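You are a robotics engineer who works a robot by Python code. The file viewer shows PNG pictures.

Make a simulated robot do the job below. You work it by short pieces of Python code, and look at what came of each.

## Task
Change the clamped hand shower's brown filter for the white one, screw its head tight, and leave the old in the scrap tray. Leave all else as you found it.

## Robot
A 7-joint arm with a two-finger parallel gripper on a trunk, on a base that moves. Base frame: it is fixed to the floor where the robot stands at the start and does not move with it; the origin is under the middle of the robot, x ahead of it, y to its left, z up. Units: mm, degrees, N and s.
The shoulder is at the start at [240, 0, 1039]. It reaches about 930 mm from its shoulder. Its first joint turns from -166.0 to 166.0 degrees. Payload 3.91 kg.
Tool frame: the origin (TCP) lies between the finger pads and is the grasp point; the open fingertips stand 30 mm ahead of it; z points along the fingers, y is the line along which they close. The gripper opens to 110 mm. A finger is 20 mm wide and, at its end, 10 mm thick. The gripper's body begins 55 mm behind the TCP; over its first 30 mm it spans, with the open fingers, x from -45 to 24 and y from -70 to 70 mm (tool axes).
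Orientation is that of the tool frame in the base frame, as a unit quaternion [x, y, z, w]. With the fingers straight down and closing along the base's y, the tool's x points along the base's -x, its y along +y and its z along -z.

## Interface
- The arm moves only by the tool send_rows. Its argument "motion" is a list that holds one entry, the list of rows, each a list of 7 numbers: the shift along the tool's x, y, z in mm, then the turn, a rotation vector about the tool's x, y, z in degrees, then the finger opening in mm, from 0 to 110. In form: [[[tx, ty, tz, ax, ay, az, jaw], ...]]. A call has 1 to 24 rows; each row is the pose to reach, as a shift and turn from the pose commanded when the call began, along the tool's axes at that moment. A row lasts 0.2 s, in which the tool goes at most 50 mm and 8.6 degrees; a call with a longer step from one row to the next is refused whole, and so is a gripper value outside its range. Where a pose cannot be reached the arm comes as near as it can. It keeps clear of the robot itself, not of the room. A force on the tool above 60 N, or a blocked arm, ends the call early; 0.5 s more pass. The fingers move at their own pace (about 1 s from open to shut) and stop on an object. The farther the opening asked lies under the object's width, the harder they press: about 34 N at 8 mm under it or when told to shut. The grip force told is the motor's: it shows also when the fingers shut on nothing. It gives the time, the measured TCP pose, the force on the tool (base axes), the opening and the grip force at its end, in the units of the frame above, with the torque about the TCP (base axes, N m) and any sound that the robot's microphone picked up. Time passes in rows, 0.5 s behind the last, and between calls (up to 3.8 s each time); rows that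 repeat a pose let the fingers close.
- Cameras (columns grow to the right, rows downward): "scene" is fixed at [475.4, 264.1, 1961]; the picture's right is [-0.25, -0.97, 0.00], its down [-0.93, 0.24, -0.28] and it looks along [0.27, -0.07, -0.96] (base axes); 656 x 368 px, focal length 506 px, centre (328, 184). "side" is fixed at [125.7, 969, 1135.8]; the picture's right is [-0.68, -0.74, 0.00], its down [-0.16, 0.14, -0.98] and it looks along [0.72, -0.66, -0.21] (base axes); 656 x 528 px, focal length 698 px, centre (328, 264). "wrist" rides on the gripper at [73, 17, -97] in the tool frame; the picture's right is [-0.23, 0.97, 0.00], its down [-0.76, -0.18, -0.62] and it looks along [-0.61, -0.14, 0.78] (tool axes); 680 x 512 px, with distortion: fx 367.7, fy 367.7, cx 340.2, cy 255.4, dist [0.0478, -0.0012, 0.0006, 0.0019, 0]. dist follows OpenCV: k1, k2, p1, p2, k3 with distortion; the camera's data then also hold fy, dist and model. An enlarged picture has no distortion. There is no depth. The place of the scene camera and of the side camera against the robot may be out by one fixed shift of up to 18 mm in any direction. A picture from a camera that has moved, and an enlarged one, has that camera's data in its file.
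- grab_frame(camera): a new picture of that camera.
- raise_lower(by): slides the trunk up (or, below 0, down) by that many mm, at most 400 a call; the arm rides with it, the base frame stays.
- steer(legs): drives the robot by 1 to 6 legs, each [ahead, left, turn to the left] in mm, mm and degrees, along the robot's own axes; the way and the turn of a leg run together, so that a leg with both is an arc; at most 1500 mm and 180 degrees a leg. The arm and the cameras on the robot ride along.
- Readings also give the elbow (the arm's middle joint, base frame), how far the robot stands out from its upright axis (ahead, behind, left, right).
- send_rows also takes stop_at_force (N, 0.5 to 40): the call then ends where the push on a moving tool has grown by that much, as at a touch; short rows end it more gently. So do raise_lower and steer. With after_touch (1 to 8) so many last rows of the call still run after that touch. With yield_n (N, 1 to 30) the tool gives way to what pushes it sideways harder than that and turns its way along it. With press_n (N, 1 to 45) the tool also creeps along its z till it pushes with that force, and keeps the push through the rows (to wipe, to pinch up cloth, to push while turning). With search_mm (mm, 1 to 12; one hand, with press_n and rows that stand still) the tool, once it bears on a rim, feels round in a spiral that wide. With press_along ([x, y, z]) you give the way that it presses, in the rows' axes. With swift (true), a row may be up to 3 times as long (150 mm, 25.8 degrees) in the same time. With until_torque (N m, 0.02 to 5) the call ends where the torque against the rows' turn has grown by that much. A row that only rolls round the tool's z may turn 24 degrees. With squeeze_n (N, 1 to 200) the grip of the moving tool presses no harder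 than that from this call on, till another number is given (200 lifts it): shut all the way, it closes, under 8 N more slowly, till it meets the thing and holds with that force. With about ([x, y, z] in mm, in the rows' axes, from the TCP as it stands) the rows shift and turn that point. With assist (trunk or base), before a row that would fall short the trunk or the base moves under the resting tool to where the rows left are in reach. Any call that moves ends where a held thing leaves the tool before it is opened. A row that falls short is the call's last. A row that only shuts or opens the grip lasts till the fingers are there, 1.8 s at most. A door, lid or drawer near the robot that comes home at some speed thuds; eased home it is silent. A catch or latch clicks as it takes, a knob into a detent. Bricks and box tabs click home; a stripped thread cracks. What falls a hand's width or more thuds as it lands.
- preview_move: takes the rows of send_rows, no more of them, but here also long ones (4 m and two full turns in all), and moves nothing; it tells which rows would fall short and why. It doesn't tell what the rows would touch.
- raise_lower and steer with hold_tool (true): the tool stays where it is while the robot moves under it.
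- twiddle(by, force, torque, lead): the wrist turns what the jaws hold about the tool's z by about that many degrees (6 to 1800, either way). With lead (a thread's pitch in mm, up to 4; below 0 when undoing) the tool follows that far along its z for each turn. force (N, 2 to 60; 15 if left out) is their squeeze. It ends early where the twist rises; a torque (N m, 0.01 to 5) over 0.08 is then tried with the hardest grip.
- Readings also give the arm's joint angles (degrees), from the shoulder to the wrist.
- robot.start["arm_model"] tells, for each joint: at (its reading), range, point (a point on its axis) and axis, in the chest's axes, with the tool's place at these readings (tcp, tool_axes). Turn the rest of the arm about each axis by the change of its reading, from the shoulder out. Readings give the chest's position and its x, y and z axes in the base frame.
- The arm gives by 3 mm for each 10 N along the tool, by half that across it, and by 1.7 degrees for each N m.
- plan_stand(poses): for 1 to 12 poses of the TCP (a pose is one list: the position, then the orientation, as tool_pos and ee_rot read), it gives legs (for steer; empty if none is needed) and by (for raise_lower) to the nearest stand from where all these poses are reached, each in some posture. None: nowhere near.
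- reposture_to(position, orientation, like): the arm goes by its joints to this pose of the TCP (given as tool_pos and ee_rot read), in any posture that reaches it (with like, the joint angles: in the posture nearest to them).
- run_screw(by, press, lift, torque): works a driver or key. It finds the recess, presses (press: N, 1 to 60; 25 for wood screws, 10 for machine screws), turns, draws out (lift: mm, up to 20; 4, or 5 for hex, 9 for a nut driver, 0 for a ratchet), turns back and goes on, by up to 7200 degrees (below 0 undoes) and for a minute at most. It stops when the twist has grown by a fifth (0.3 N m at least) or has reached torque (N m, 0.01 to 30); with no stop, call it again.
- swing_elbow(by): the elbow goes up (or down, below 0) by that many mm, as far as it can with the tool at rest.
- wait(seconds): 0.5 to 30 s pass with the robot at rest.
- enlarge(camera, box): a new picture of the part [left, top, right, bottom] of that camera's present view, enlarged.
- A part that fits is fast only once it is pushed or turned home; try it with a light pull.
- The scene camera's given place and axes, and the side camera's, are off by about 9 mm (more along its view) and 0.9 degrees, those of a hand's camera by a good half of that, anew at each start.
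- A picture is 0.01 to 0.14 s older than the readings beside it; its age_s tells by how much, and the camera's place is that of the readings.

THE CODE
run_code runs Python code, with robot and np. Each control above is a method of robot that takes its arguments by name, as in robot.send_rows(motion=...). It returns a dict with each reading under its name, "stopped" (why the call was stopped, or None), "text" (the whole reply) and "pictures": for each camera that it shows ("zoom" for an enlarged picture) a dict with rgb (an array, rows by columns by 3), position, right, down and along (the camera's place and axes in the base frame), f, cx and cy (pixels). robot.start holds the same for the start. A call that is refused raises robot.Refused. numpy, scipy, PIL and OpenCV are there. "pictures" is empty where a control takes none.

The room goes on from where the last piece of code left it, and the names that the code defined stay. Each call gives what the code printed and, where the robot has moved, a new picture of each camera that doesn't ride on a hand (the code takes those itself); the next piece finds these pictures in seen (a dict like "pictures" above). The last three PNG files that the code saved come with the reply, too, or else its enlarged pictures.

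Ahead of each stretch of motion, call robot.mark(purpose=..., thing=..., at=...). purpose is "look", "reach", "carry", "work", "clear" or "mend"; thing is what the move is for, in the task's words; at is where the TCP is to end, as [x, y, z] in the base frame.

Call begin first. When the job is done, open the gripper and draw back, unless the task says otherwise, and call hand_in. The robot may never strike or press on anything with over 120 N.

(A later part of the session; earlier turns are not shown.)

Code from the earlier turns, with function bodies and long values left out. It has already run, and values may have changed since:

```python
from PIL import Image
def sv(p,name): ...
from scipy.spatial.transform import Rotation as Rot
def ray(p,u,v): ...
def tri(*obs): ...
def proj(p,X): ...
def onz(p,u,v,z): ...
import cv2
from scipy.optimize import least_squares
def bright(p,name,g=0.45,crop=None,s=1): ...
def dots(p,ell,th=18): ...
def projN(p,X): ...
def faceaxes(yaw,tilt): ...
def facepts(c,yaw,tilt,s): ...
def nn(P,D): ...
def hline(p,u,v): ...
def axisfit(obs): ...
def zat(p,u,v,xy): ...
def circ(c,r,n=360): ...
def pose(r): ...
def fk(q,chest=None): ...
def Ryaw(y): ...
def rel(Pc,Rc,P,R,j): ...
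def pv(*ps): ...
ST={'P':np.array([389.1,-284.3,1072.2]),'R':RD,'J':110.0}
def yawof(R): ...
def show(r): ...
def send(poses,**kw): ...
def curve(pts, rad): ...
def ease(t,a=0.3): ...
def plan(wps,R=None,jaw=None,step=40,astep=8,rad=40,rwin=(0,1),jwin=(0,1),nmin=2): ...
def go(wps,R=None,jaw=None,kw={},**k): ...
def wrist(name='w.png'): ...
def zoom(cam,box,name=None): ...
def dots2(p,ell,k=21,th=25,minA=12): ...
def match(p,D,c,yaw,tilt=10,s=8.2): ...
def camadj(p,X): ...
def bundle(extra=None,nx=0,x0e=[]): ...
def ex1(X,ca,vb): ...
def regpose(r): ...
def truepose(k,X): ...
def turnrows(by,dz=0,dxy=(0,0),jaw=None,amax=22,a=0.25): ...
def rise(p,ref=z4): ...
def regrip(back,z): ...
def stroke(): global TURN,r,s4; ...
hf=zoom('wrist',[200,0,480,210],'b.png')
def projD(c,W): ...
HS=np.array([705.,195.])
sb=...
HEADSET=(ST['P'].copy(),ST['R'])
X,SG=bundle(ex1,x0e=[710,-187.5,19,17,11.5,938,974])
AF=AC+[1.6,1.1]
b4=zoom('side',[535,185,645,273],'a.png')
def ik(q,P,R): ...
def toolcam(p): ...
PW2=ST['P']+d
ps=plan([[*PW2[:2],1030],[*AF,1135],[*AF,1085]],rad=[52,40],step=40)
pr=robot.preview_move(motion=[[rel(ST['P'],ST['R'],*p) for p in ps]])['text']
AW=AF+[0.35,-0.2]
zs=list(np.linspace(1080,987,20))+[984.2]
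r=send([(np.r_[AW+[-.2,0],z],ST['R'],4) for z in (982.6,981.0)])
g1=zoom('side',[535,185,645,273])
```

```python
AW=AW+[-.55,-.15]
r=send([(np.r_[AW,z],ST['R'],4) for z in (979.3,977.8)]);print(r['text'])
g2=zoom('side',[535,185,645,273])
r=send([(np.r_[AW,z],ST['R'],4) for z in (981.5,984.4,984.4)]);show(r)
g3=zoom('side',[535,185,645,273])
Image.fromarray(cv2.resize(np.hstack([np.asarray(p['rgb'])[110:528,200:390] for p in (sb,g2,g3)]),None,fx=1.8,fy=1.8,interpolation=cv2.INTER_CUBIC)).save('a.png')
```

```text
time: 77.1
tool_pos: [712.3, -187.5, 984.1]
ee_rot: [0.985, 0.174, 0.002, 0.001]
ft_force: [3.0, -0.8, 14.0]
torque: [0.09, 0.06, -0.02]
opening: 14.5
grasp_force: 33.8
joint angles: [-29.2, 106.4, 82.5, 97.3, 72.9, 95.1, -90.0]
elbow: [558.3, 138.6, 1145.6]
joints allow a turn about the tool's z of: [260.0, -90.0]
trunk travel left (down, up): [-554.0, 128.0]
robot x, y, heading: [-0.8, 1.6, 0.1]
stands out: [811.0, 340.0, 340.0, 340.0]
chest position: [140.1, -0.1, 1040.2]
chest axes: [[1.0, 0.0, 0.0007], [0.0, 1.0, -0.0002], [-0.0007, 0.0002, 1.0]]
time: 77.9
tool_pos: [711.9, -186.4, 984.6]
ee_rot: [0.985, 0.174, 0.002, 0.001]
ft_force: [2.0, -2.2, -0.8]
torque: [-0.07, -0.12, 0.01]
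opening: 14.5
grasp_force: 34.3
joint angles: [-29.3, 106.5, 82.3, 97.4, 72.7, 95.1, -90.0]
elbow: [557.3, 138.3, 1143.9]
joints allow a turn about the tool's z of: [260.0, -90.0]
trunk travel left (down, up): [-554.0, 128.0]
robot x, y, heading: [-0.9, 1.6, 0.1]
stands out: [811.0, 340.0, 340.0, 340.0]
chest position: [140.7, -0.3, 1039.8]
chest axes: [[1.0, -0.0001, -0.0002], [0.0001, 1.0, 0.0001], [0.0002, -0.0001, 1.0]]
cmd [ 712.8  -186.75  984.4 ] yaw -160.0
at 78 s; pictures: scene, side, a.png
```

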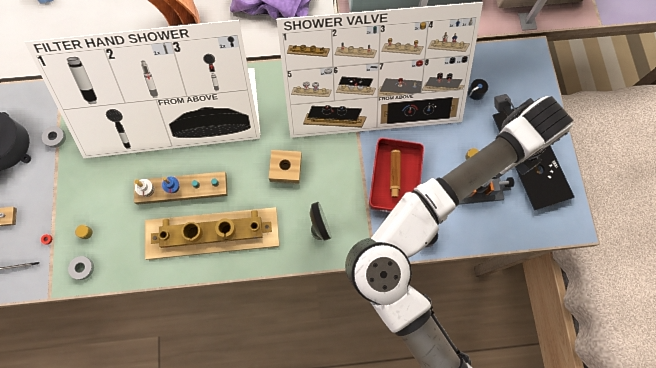

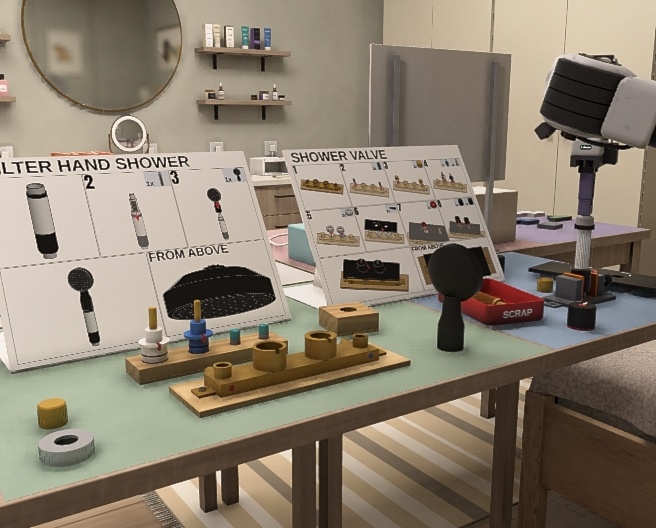

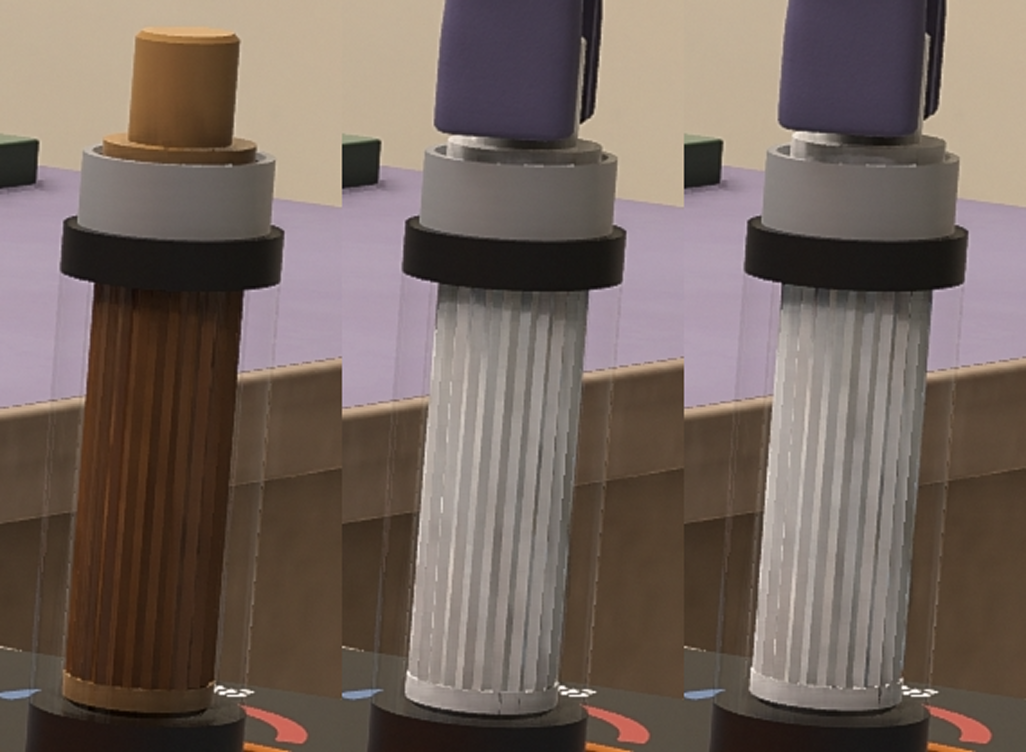

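```python
r=send([(np.r_[AW+[.2,-.2],z],ST['R'],4) for z in (985.9,)]);show(r)
g4=zoom('side',[535,185,645,273])
Image.fromarray(cv2.resize(np.hstack([np.asarray(p['rgb'])[110:528,200:390] for p in (sb,g3,g4)]),None,fx=1.8,fy=1.8,interpolation=cv2.INTER_CUBIC)).save('a.png')
g5=zoom('wrist',[230,80,450,250],'b.png')
```

```text
time: 78.4
tool_pos: [712.3, -186.5, 986.5]
ee_rot: [0.985, 0.174, 0.001, 0.0]
ft_force: [0.9, -0.4, -0.9]
torque: [-0.03, -0.08, 0.02]
opening: 14.5
grasp_force: 34.0
joint angles: [-29.2, 106.6, 82.3, 97.1, 72.6, 95.2, -89.9]
elbow: [556.3, 136.4, 1147.1]
joints allow a turn about the tool's z of: [260.0, -90.0]
trunk travel left (down, up): [-554.0, 128.0]
robot x, y, heading: [-0.9, 1.6, 0.1]
stands out: [811.0, 340.0, 340.0, 340.0]
chest position: [140.5, -0.2, 1040.0]
chest axes: [[1.0, 0.0, 0.0], [0.0, 1.0, 0.0], [0.0, 0.0, 1.0]]
cmd [ 713.   -186.95  985.9 ] yaw -160.0
at 78 s; pictures: scene, side, a.png, b.png
```

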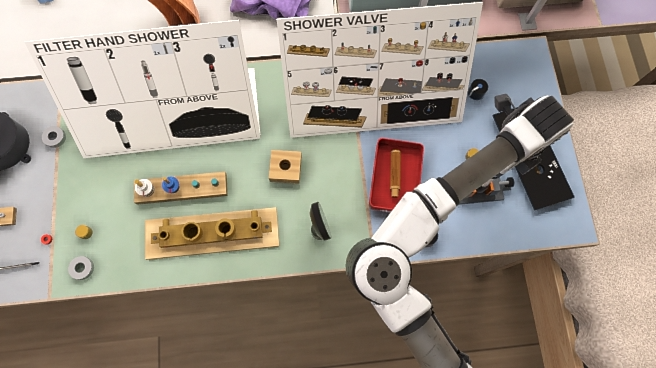

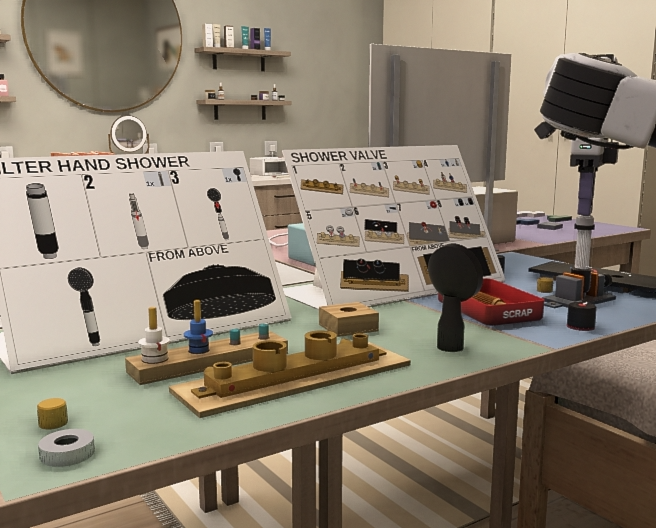

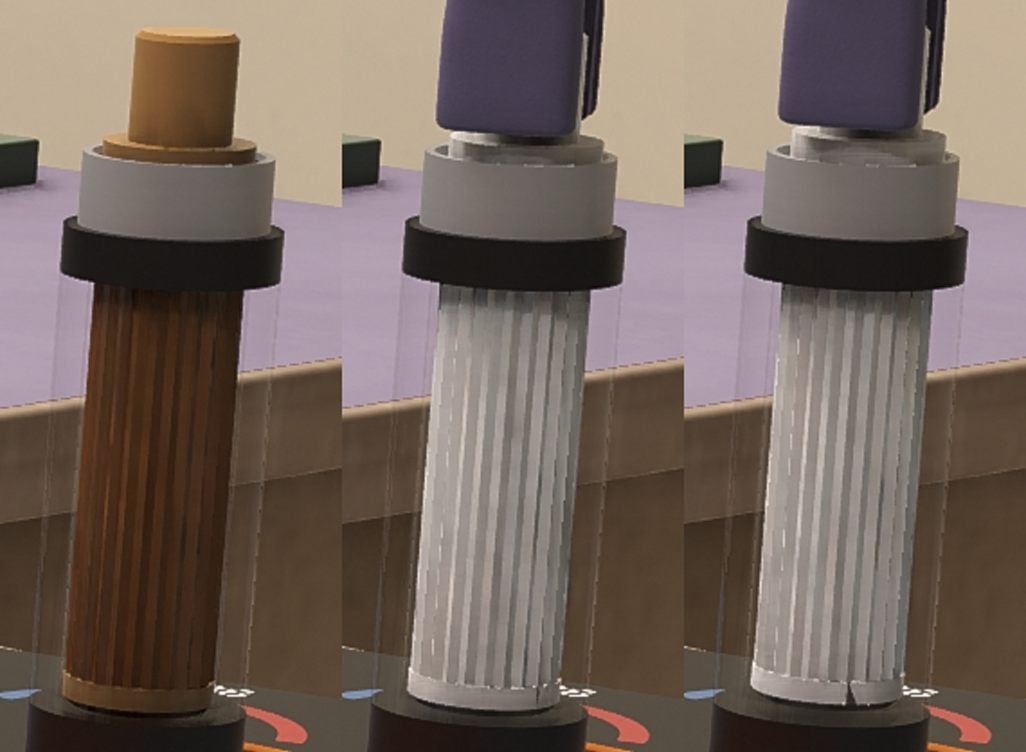

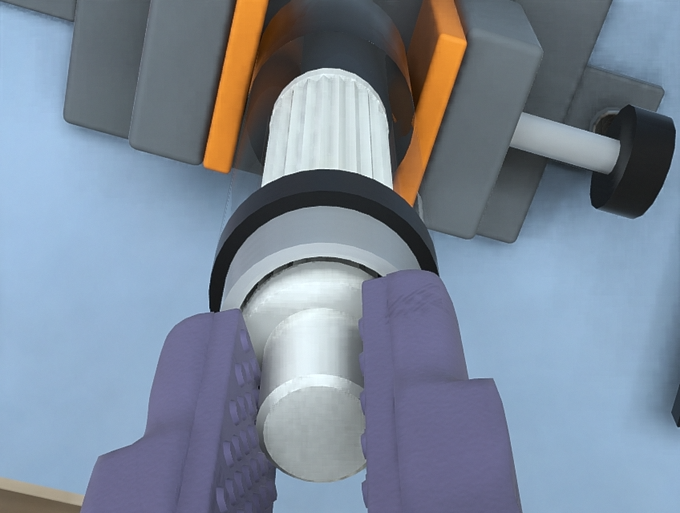

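```python
Ps=np.r_[ST['P'][:2]+[.45,-.2],982.8]
r=send([(Ps,ST['R'],4),(Ps,ST['R'],4)]);print(r['ft_force'])
robot.mark(purpose='clear',thing="white filter",at=[float(x) for x in Ps])
r=send([(Ps,ST['R'],40)]);print(r['opening'])
g6=zoom('side',[535,185,645,273]);g7=zoom('wrist',[230,80,450,250])
robot.mark(purpose='reach',thing="hand shower's head",at=[*map(float,HS),910])
r=go([[*Ps[:2],1045],[*HS,1040],[*HS,910.2]],HEADSET[1],jaw=104,rad=[40,55],step=42,rwin=(.06,.75),jwin=(.05,.55));show(r);k=regpose(r)
g8=zoom('side',[535,185,645,273])
Image.fromarray(cv2.resize(np.hstack([np.asarray(p['rgb'])[110:528,200:390] for p in (sb,g6,g8)]),None,fx=1.8,fy=1.8,interpolation=cv2.INTER_CUBIC)).save('a.png')
s8=zoom('side',[400,222,510,310],'b.png');ho2=zoom('wrist',[180,120,540,350],'c.png')
```

```text
[0.4, 0.5, 2.2]
40.4
19 rows
time: 83.8
tool_pos: [704.7, 195.4, 911.1]
ee_rot: [0.7, 0.714, 0.002, -0.001]
ft_force: [0.3, 0.6, 0.2]
torque: [-0.01, 0.0, 0.02]
opening: 102.9
grasp_force: 0.1
joint angles: [-74.4, 100.9, 87.9, 101.9, 79.0, 89.8, -118.7]
elbow: [367.8, 332.6, 1108.9]
joints allow a turn about the tool's z of: [290.0, -50.0]
trunk travel left (down, up): [-554.0, 128.0]
robot x, y, heading: [-0.9, 1.6, 0.1]
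stands out: [770.0, 340.0, 401.0, 340.0]
chest position: [140.5, -0.2, 1040.0]
chest axes: [[1.0, 0.0, 0.0], [0.0, 1.0, 0.0], [0.0, 0.0, 1.0]]
cmd [705.  195.  910.2] yaw -88.9
at 84 s; pictures: scene, side, a.png, b.png, c.png
```

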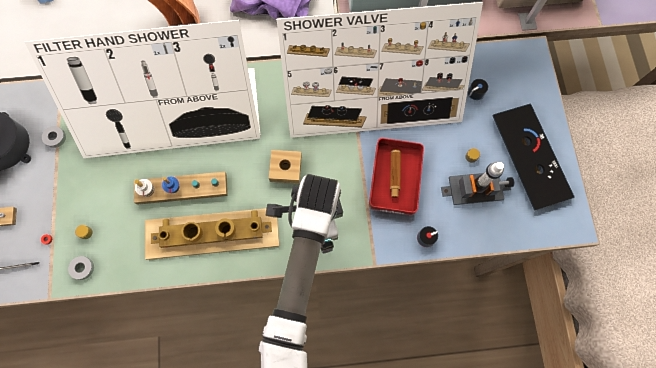

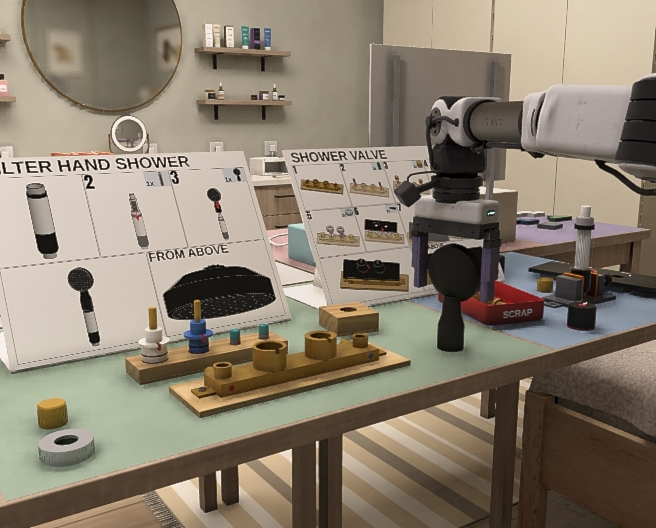

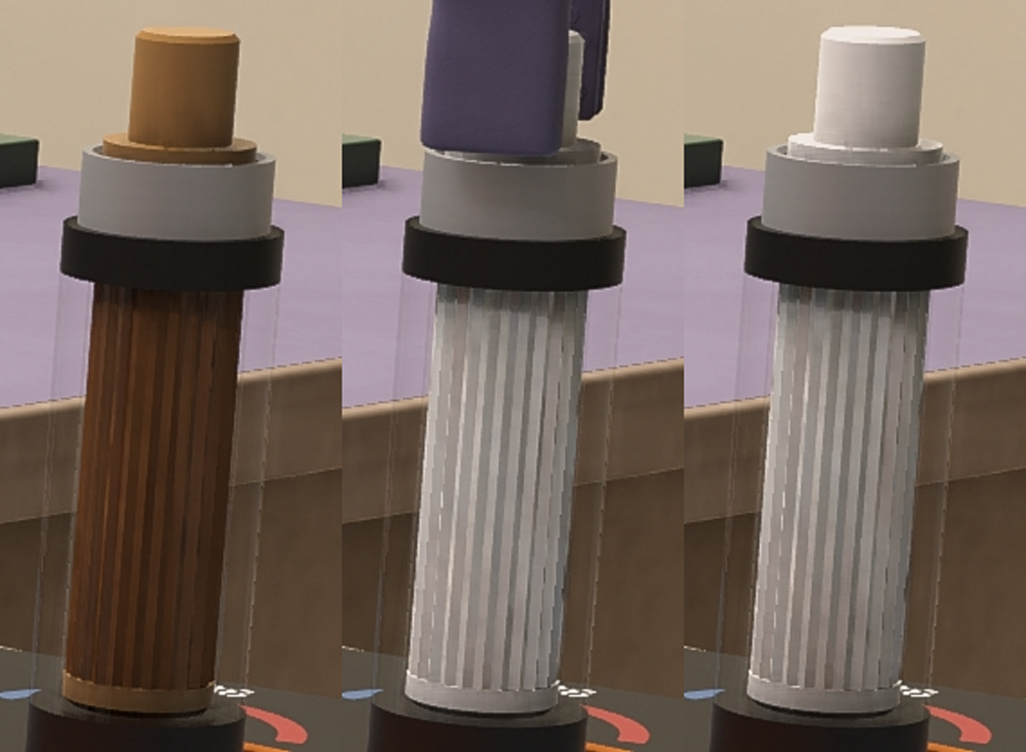

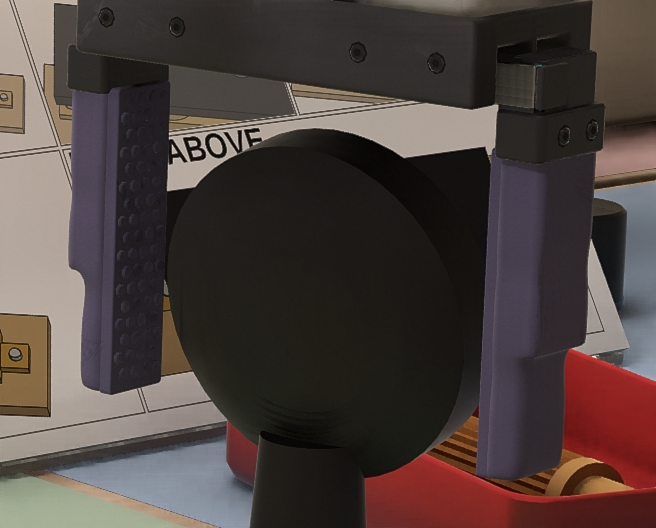

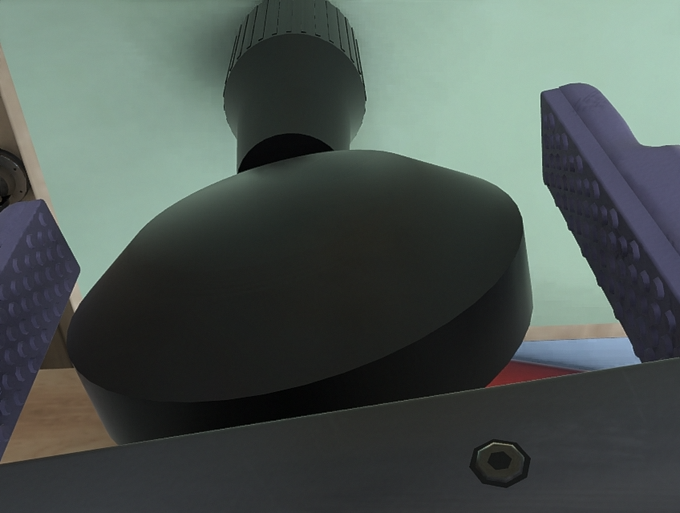

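```python
Ph=np.r_[HS+[0,-.8],909.8]
r=send([(Ph,ST['R'],90),(Ph,ST['R'],65),(Ph,ST['R'],65)]);print(r['opening'],r['grasp_force'],r['ft_force'])
AH=np.array([711.6,-187.8])
ps=plan([[*Ph[:2],1040],[*AH,1135],[*AH,1064.5]],rad=[90,40],step=42)
pr=robot.preview_move(motion=[[rel(ST['P'],ST['R'],*p) for p in ps]])['text'];print(len(ps),pr)
print(np.array([p[0] for p in ps[-8:]]))
if 'every row' in pr and abs(r['opening']-81)<1.5 and r['grasp_force']>25:
    robot.mark(purpose='carry',thing="hand shower's head",at=[*map(float,AH),1054])
    r=send(ps);show(r);k=regpose(r)
    h1=zoom('side',[535,165,645,253]);bright(h1,'a.png',g=.6,crop=(170,130,450,420),s=2.5)
    h2=zoom('wrist',[200,0,480,210]);h2['k']=k
    Image.fromarray(cv2.resize((255*(np.hstack([np.asarray(p['rgb'])[60:460,210:450] for p in (hf,h2)])/255)**.6).astype(np.uint8),None,fx=2,fy=2,interpolation=cv2.INTER_CUBIC)).save('b.png')
```

```text
81.3 34.5 [0.1, -0.3, 0.5]
19 every row is in reach
[[ 709.58  -70.76 1105.89]
 [ 710.27 -110.89 1115.87]
 [ 710.93 -149.29 1125.42]
 [ 711.47 -180.08 1120.74]
 [ 711.6  -187.74 1097.15]
 [ 711.6  -187.8  1079.01]
 [ 711.6  -187.8  1068.13]
 [ 711.6  -187.8  1064.5 ]]
time: 89.5
tool_pos: [710.4, -188.2, 1064.2]
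ee_rot: [0.7, 0.714, 0.002, -0.001]
ft_force: [-0.8, -0.3, -1.0]
torque: [0.03, -0.03, -0.02]
opening: 81.3
grasp_force: 34.1
joint angles: [-28.9, 118.1, 82.4, 90.6, 61.7, 96.5, -156.4]
elbow: [534.6, 121.9, 1216.1]
joints allow a turn about the tool's z of: [330.0, -10.0]
trunk travel left (down, up): [-554.0, 128.0]
robot x, y, heading: [-0.9, 1.6, 0.1]
stands out: [767.0, 340.0, 340.0, 340.0]
chest position: [140.6, -0.2, 1039.8]
chest axes: [[1.0, 0.0, -0.0001], [0.0, 1.0, 0.0], [0.0001, 0.0, 1.0]]
cmd [ 711.6 -187.8 1064.5] yaw -88.9
at 89 s; pictures: scene, side, a.png, b.png
```

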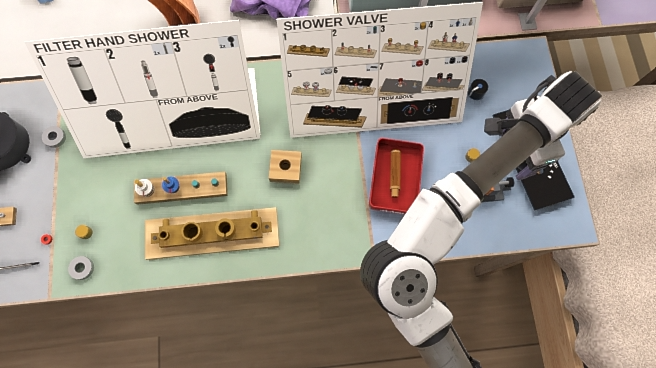

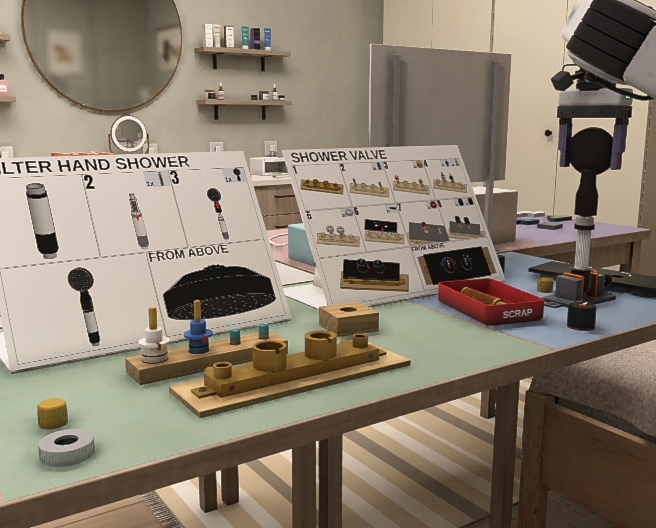

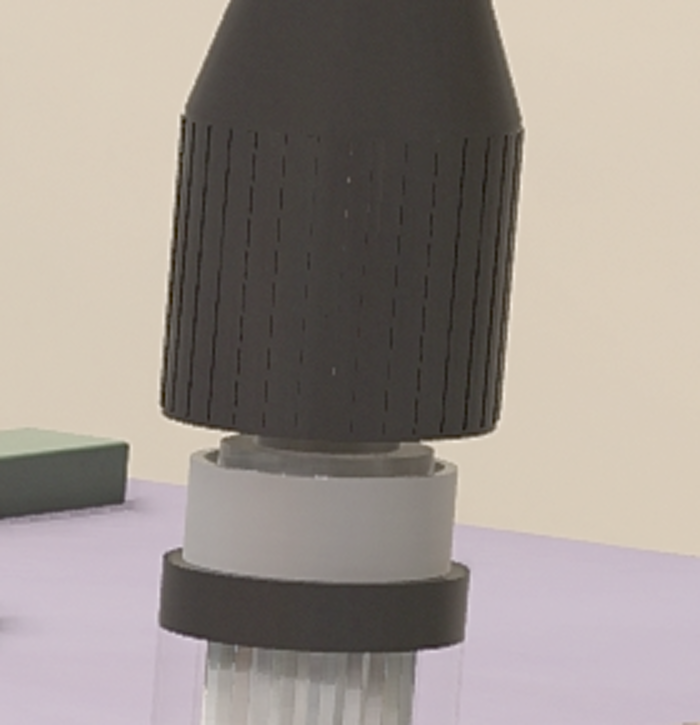

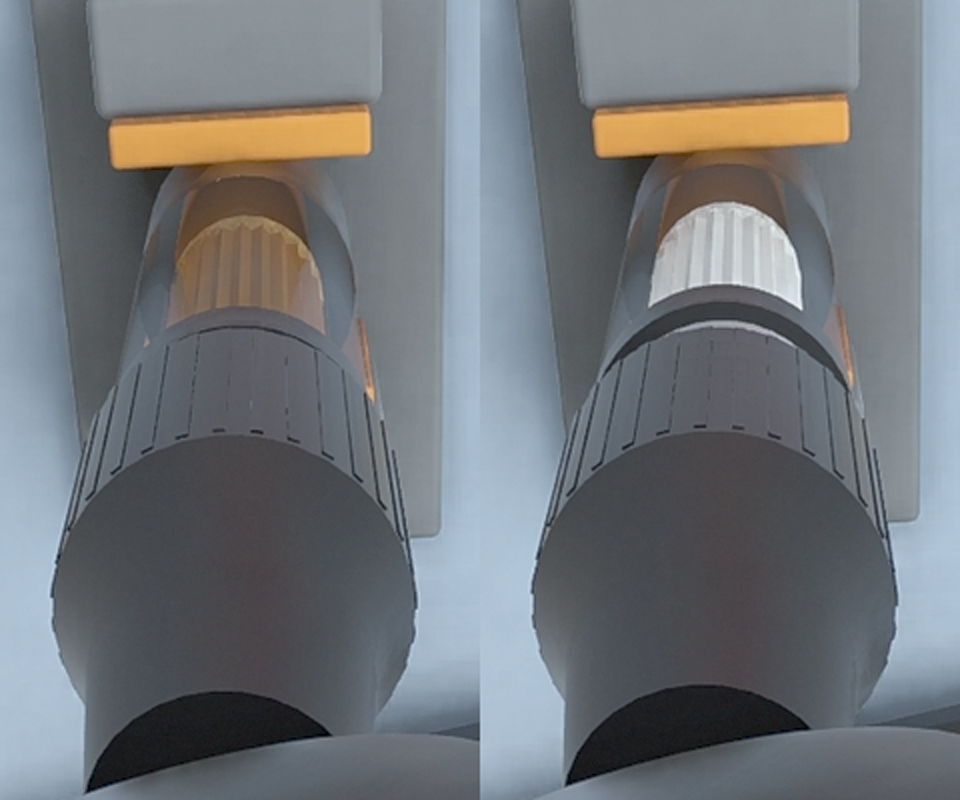

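```python
AH=AH+[.15,.05]
r=send([(np.r_[AH,z],ST['R'],65) for z in (1061,1057.5,1054.5,1051.8)],stop_at_force=15);show(r)
s4=zoom('side',[535,130,645,230],'a.png');print('rise',rise(s4))
```

```text
time: 90.6
tool_pos: [711.2, -188.7, 1055.9]
ee_rot: [0.7, 0.714, 0.001, -0.001]
ft_force: [3.7, -3.3, 4.9]
torque: [0.07, 0.13, -0.01]
opening: 81.3
grasp_force: 34.3
joint angles: [-29.0, 117.4, 83.1, 91.5, 62.4, 95.4, -156.6]
elbow: [534.5, 124.7, 1210.0]
joints allow a turn about the tool's z of: [330.0, -10.0]
trunk travel left (down, up): [-554.0, 128.0]
robot x, y, heading: [-0.9, 1.6, 0.1]
stands out: [767.0, 340.0, 340.0, 340.0]
chest position: [140.3, -0.4, 1040.0]
chest axes: [[1.0, -0.0002, 0.0002], [0.0002, 1.0, 0.0002], [-0.0002, -0.0002, 1.0]]
cmd [ 711.75 -187.75 1051.8 ] yaw -88.9
rise 6.057076794327405
at 91 s; pictures: scene, side, a.png
```

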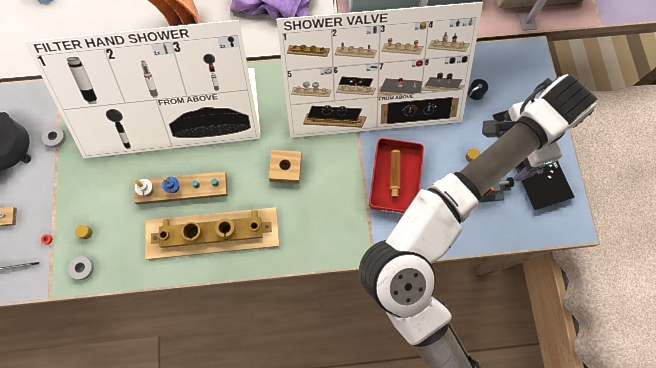

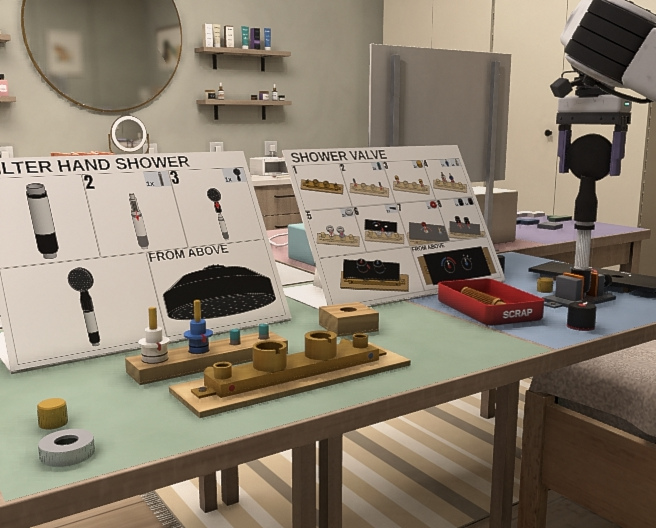

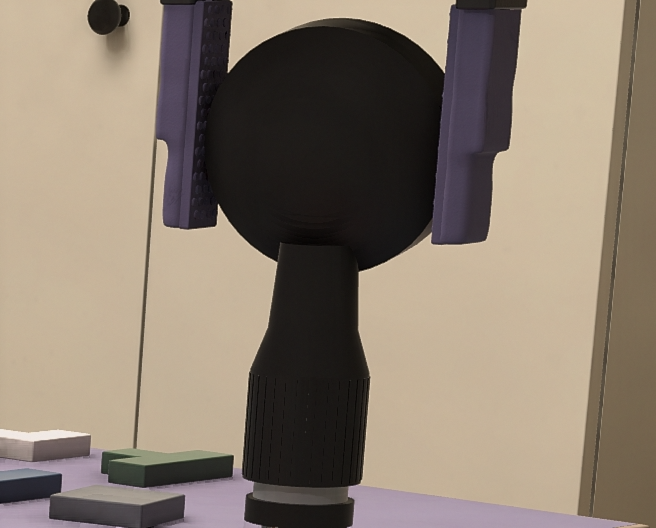

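```python
robot.mark(purpose='work',thing="hand shower's head",at=[*map(float,AH),1048])
r=send(turnrows(-320,dz=-1.3,dxy=(.1,-.2),amax=22,a=.25),until_torque=0.6);show(r)
s4=zoom('side',[535,130,645,230],'a.png');print('rise',rise(s4));w=wrist('b.png')
```

```text
time: 95.0
tool_pos: [710.9, -188.1, 1053.1]
ee_rot: [0.415, 0.91, 0.0, -0.001]
ft_force: [1.7, -1.8, 5.0]
torque: [0.07, -0.02, 0.05]
opening: 81.3
grasp_force: 34.4
joint angles: [-26.0, 104.8, 71.8, 91.4, 74.0, 107.3, 158.8]
elbow: [564.5, 123.5, 1140.7]
joints allow a turn about the tool's z of: [10.0, -330.0]
trunk travel left (down, up): [-554.0, 128.0]
robot x, y, heading: [-0.9, 1.6, 0.1]
stands out: [770.0, 340.0, 340.0, 340.0]
chest position: [139.5, -0.3, 1039.7]
chest axes: [[1.0, 0.0, 0.0003], [0.0, 1.0, -0.0001], [-0.0003, 0.0001, 1.0]]
cmd [ 711.85 -187.95 1050.5 ] yaw -48.9
rise 4.169524355757836
at 95 s; pictures: scene, side, a.png, b.png
```

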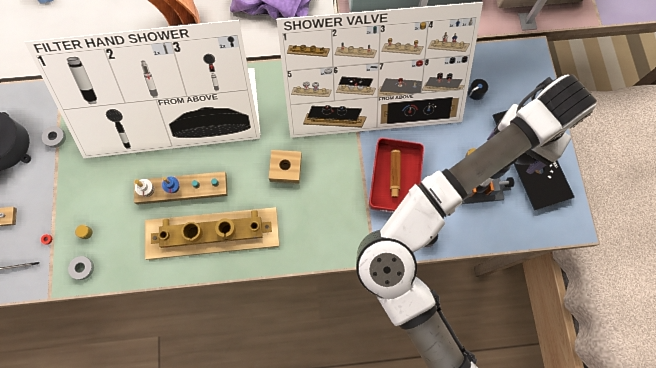

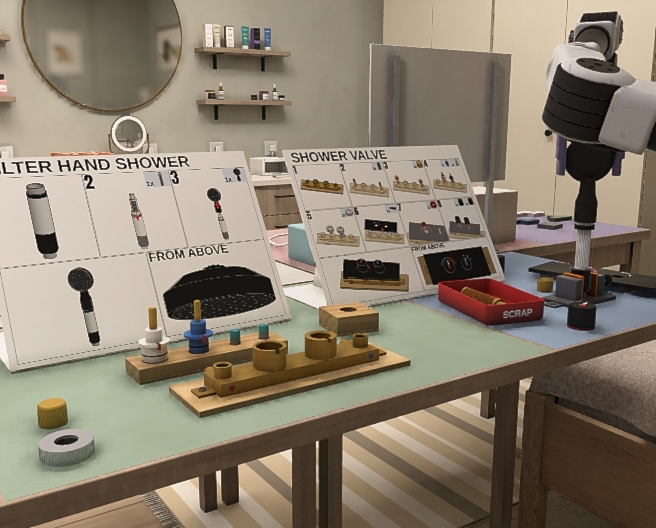

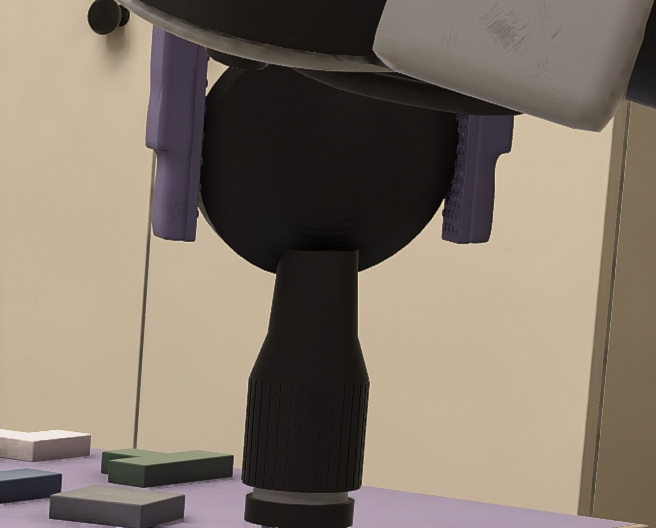

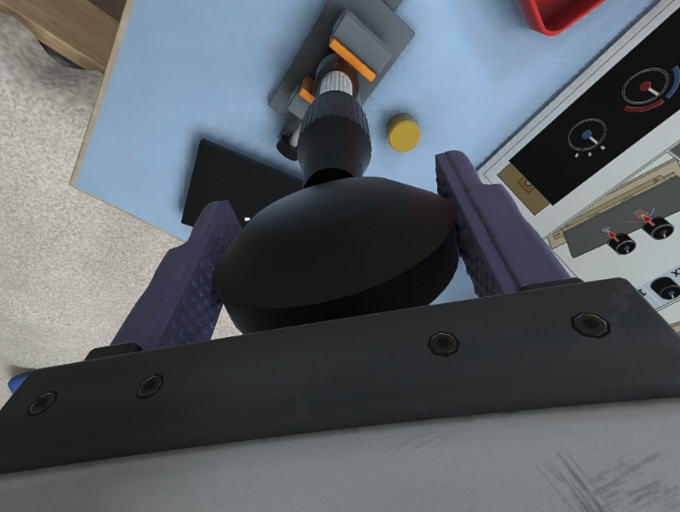

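```python
AC=np.array([711.9,-188.1]);REM=4.2
def stroke_in(tq=0.5,by=-180,amax=22):
    global r,s4,REM
    r=regrip(180,1047.6+REM);print('grip',r['stopped'],r['opening'],r['ft_force'],r['torque'])
    if not(r['stopped'] is None and r['grasp_force']>25 and abs(r['opening']-81)<2 and np.linalg.norm(r['ft_force'])<15):return False
    r=send(turnrows(by,dz=by/180-.3,amax=amax),until_torque=tq);REM+=by/180
    s4=zoom('side',[535,130,645,230],'a.png');print('turn',r['stopped'],r['ft_force'],r['torque'],r['joint angles'][-1],'rise',rise(s4),REM)
    return r['stopped'] is None and np.linalg.norm(r['ft_force'])<15 and abs(rise(s4)-REM)<.4
for i in range(3):
    if not stroke_in():break
show(r);w=wrist('b.png')
```

```text
grip None 81.3 [0.1, 0.1, 0.7] [0.0, -0.02, 0.07]
turn None [-3.9, 2.9, 2.3] [-0.05, 0.01, 0.04] 159.1 rise 3.1766185499311863 3.2
grip None 81.2 [-0.4, -0.1, 0.2] [0.01, -0.04, -0.02]
turn None [-3.3, 2.4, 2.0] [0.02, -0.03, 0.05] 159.1 rise 2.1743023031949265 2.2
grip None 81.0 [0.2, -0.5, 0.1] [-0.01, 0.04, 0.0]
turn None [-4.2, 3.5, 0.6] [-0.01, -0.03, 0.06] 159.0 rise 1.2033388025657046 1.2000000000000002
time: 114.7
tool_pos: [710.1, -186.1, 1048.1]
ee_rot: [0.417, 0.909, 0.001, 0.0]
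ft_force: [-4.2, 3.5, 0.6]
torque: [-0.01, -0.03, 0.06]
opening: 81.0
grasp_force: 34.2
joint angles: [-26.5, 105.3, 72.7, 92.2, 73.5, 106.2, 159.0]
elbow: [561.2, 125.2, 1143.9]
joints allow a turn about the tool's z of: [10.0, -330.0]
trunk travel left (down, up): [-554.0, 128.0]
robot x, y, heading: [-0.9, 1.6, 0.1]
stands out: [769.0, 340.0, 340.0, 340.0]
chest position: [139.5, -0.3, 1038.6]
chest axes: [[1.0, 0.0001, 0.0002], [-0.0001, 1.0, -0.0004], [-0.0002, 0.0004, 1.0]]
cmd [ 711.9 -188.1 1048.5] yaw -48.9
at 115 s; pictures: scene, side, a.png, b.png
```

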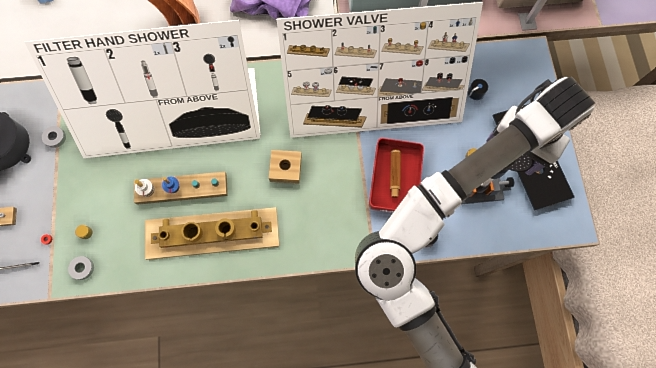

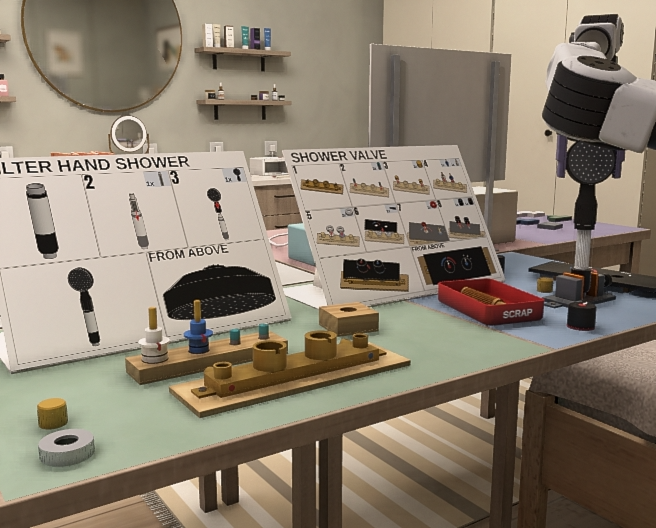

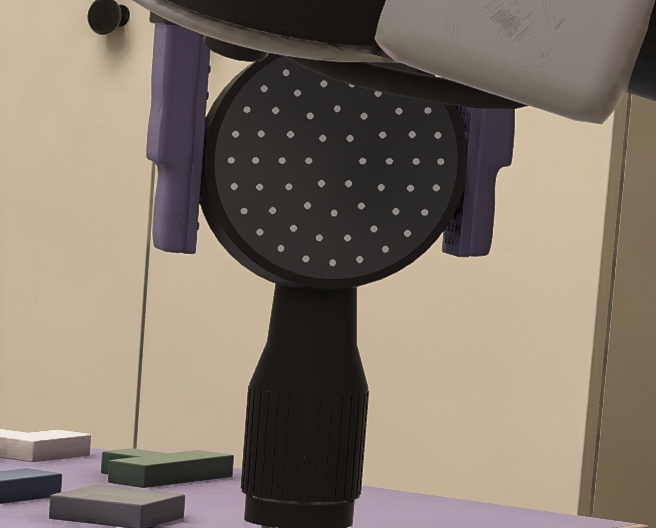

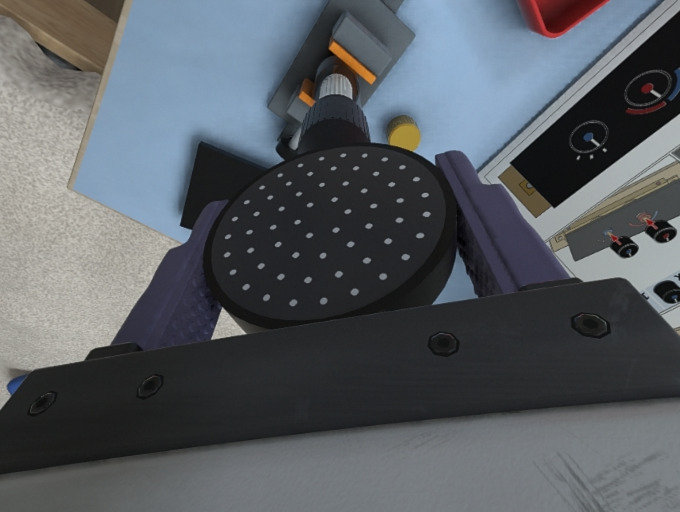

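```python
AC=np.array([711.55,-187.8])
print(stroke_in(tq=0.4,amax=16));show(r);w=wrist('b.png')
```

```text
grip None 81.0 [1.7, 1.1, 0.1] [0.06, -0.08, 0.03]
turn None [1.0, 3.0, 2.7] [-0.03, 0.03, 0.03] 159.2 rise 0.2206292332113854 0.20000000000000018
True
time: 122.4
tool_pos: [710.8, -188.3, 1047.4]
ee_rot: [0.416, 0.909, 0.0, 0.002]
ft_force: [1.0, 3.0, 2.7]
torque: [-0.03, 0.03, 0.03]
opening: 81.0
grasp_force: 34.6
joint angles: [-27.0, 106.7, 74.0, 92.3, 72.3, 104.5, 159.2]
elbow: [559.7, 124.6, 1151.1]
joints allow a turn about the tool's z of: [10.0, -330.0]
trunk travel left (down, up): [-554.0, 128.0]
robot x, y, heading: [-0.9, 1.6, 0.1]
stands out: [769.0, 340.0, 340.0, 340.0]
chest position: [141.0, -0.5, 1039.7]
chest axes: [[1.0, 0.0001, 0.0001], [-0.0001, 1.0, -0.0003], [-0.0001, 0.0003, 1.0]]
cmd [ 711.55 -187.8  1047.5 ] yaw -48.9
at 122 s; pictures: scene, side, a.png, b.png
```

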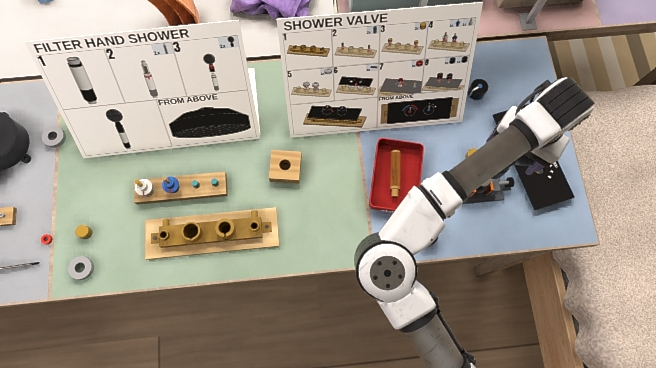

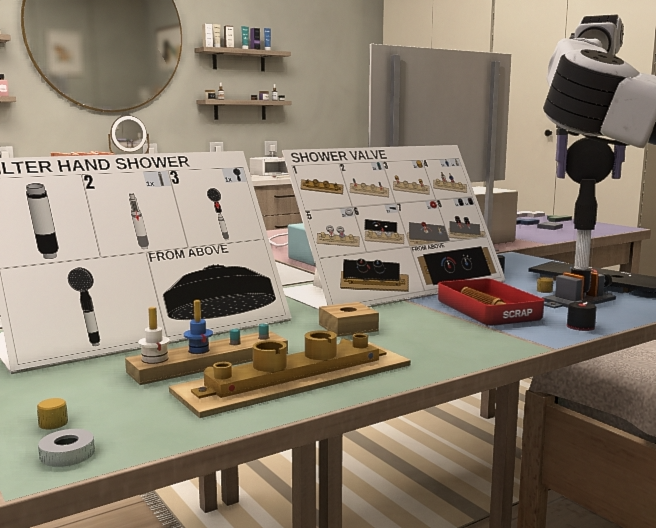

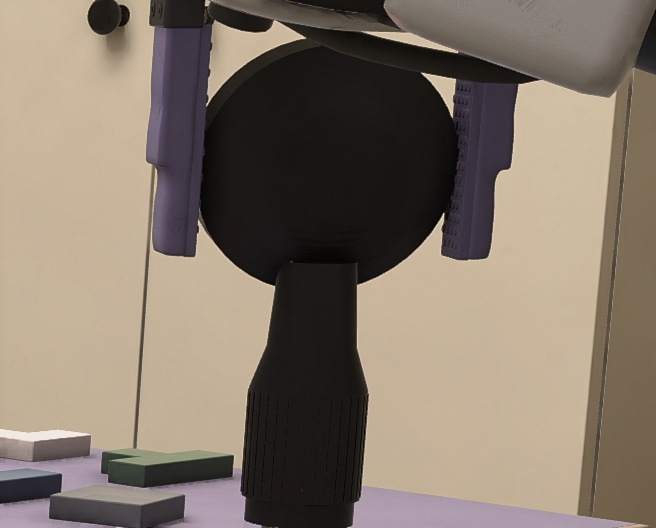

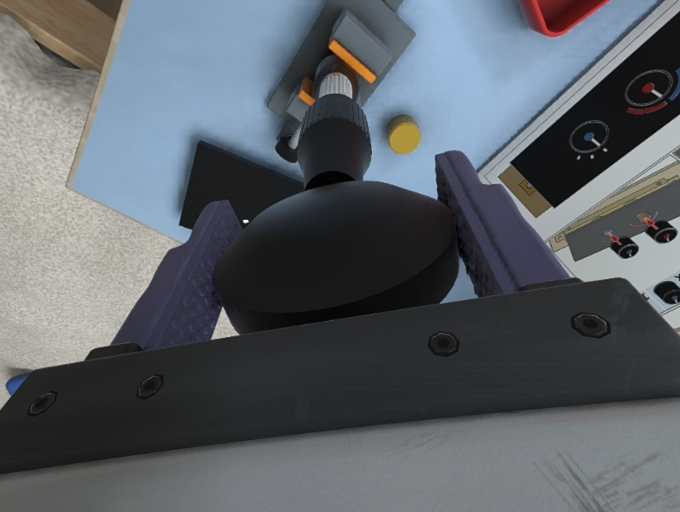

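```python
AC=np.array([711.65,-187.6])
r=regrip(180,1047.7);print('grip',r['stopped'],r['opening'],r['ft_force'],r['torque'],yawof(pose(r)[1]))
ang=np.cumsum([3,6,7,6,5,4,3]+[2]*17)
r=send([(ST['P']+[0,0,-a/180],ST['R']*Rot.from_euler('z',a,degrees=True),65) for a in ang],until_torque=0.7);show(r)
s4=zoom('side',[535,130,645,230],'a.png');print('rise',rise(s4));w=wrist('b.png')
```

```text
grip None 81.0 [-0.1, -1.1, 0.5] [0.0, 0.02, -0.01] 131.07410300090876
time: 129.9
tool_pos: [712.0, -188.1, 1047.9]
ee_rot: [0.721, -0.693, -0.001, 0.0]
ft_force: [0.2, 1.3, 0.2]
torque: [0.03, 0.03, 0.0]
opening: 81.0
grasp_force: 34.5
joint angles: [-27.9, 110.2, 77.3, 92.1, 68.9, 101.3, 19.3]
elbow: [552.9, 123.8, 1173.2]
joints allow a turn about the tool's z of: [150.0, -190.0]
trunk travel left (down, up): [-554.0, 129.0]
robot x, y, heading: [-0.9, 1.6, 0.1]
stands out: [768.0, 340.0, 340.0, 340.0]
chest position: [141.1, -0.8, 1039.6]
chest axes: [[1.0, -0.0001, 0.0], [0.0001, 1.0, -0.0001], [0.0, 0.0001, 1.0]]
stopped in row 12: the torque grew by the amount asked; the commanded pose is now the measured one
cmd [ 712.  -188.1 1047.9] yaw 92.3
rise -0.009708667111065964
at 130 s; pictures: scene, side, a.png, b.png
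```

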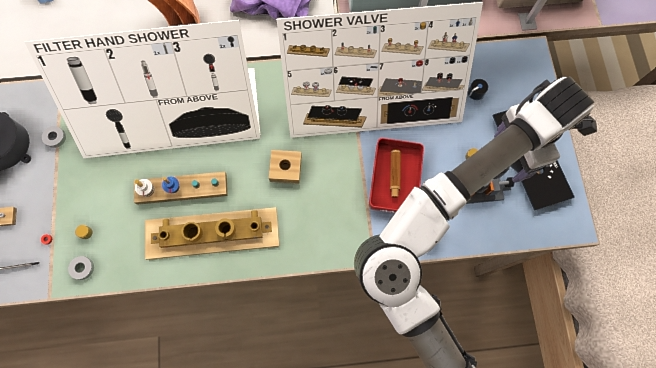

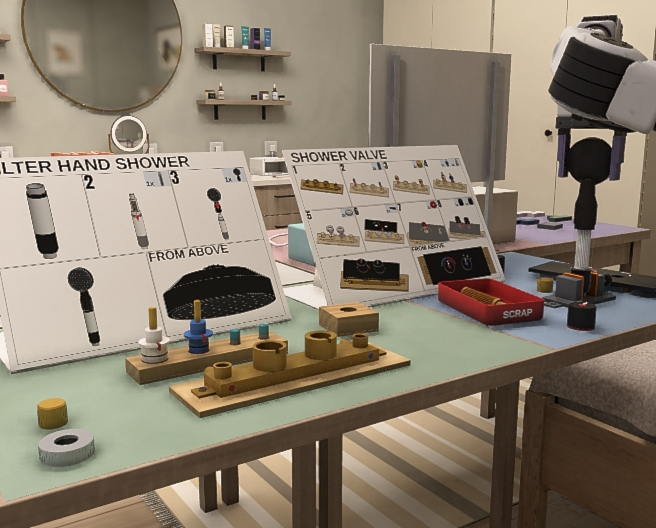

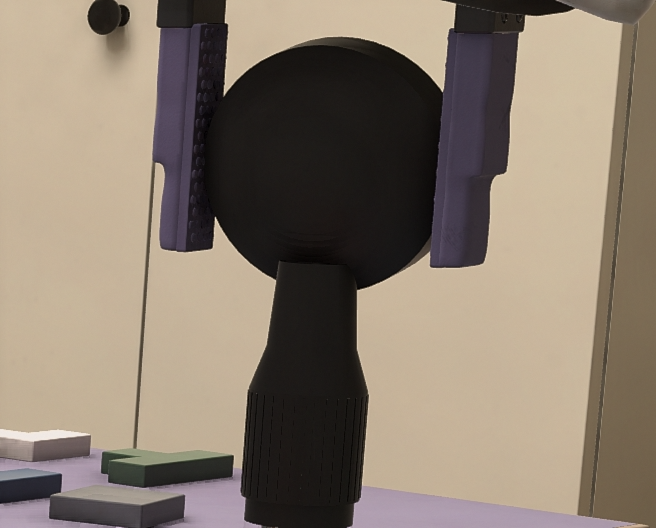

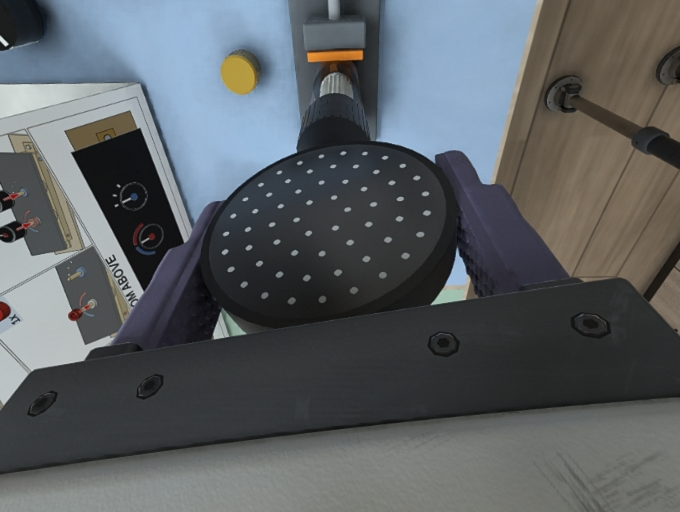

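```python
def headyaw(r,y0):
    k=regpose(r);p=zoom('wrist',[180,120,540,350]);p['k']=k
    D=dots2(p,((285,250),(450,305),-20));c=camadj(p,X)
    n=faceaxes(y0,10)[0];cc=np.r_[AC+11.9*n[:2],1047.4]
    i,DD=match(c,D,cc,y0)
    s=least_squares(lambda x:(projN(c,facepts(x[:3],x[3],x[4],X['face'][5])[i])-DD).ravel(),[*cc,y0,10]);return s.x
print(headyaw(r,272));sA=s4
r=send([(ST['P'],ST['R']*Rot.from_euler('z',a,degrees=True),65) for a in (.7,1.4,2.0,2.5,3.0)],until_torque=1.3);show(r)
print(headyaw(r,271))
s4=zoom('side',[535,130,645,230],'a.png');print('rise',rise(s4))
```

```text
match rms 1.1554786795930756
[ 713.93 -200.9  1048.29  272.23    9.94]
time: 131.6
tool_pos: [712.0, -188.1, 1047.9]
ee_rot: [0.72, -0.694, -0.001, 0.001]
ft_force: [-0.8, 0.7, -0.1]
torque: [0.03, 0.0, 0.04]
opening: 81.0
grasp_force: 33.9
joint angles: [-27.9, 110.2, 77.3, 92.1, 68.9, 101.3, 19.3]
elbow: [553.0, 125.6, 1167.2]
joints allow a turn about the tool's z of: [150.0, -190.0]
trunk travel left (down, up): [-554.0, 129.0]
robot x, y, heading: [-0.9, 1.6, 0.1]
stands out: [768.0, 340.0, 340.0, 340.0]
chest position: [141.1, -0.8, 1039.6]
chest axes: [[1.0, 0.0, 0.0], [0.0, 1.0, 0.0], [0.0, 0.0, 1.0]]
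stopped in row 5: the torque grew by the amount asked; the commanded pose is now the measured one
cmd [ 712.  -188.1 1047.9] yaw 92.1
match rms 1.1577872014013753
[ 713.86 -200.81 1048.28  272.21    9.94]
rise -0.009257657560700464
at 132 s; pictures: scene, side, a.png
```

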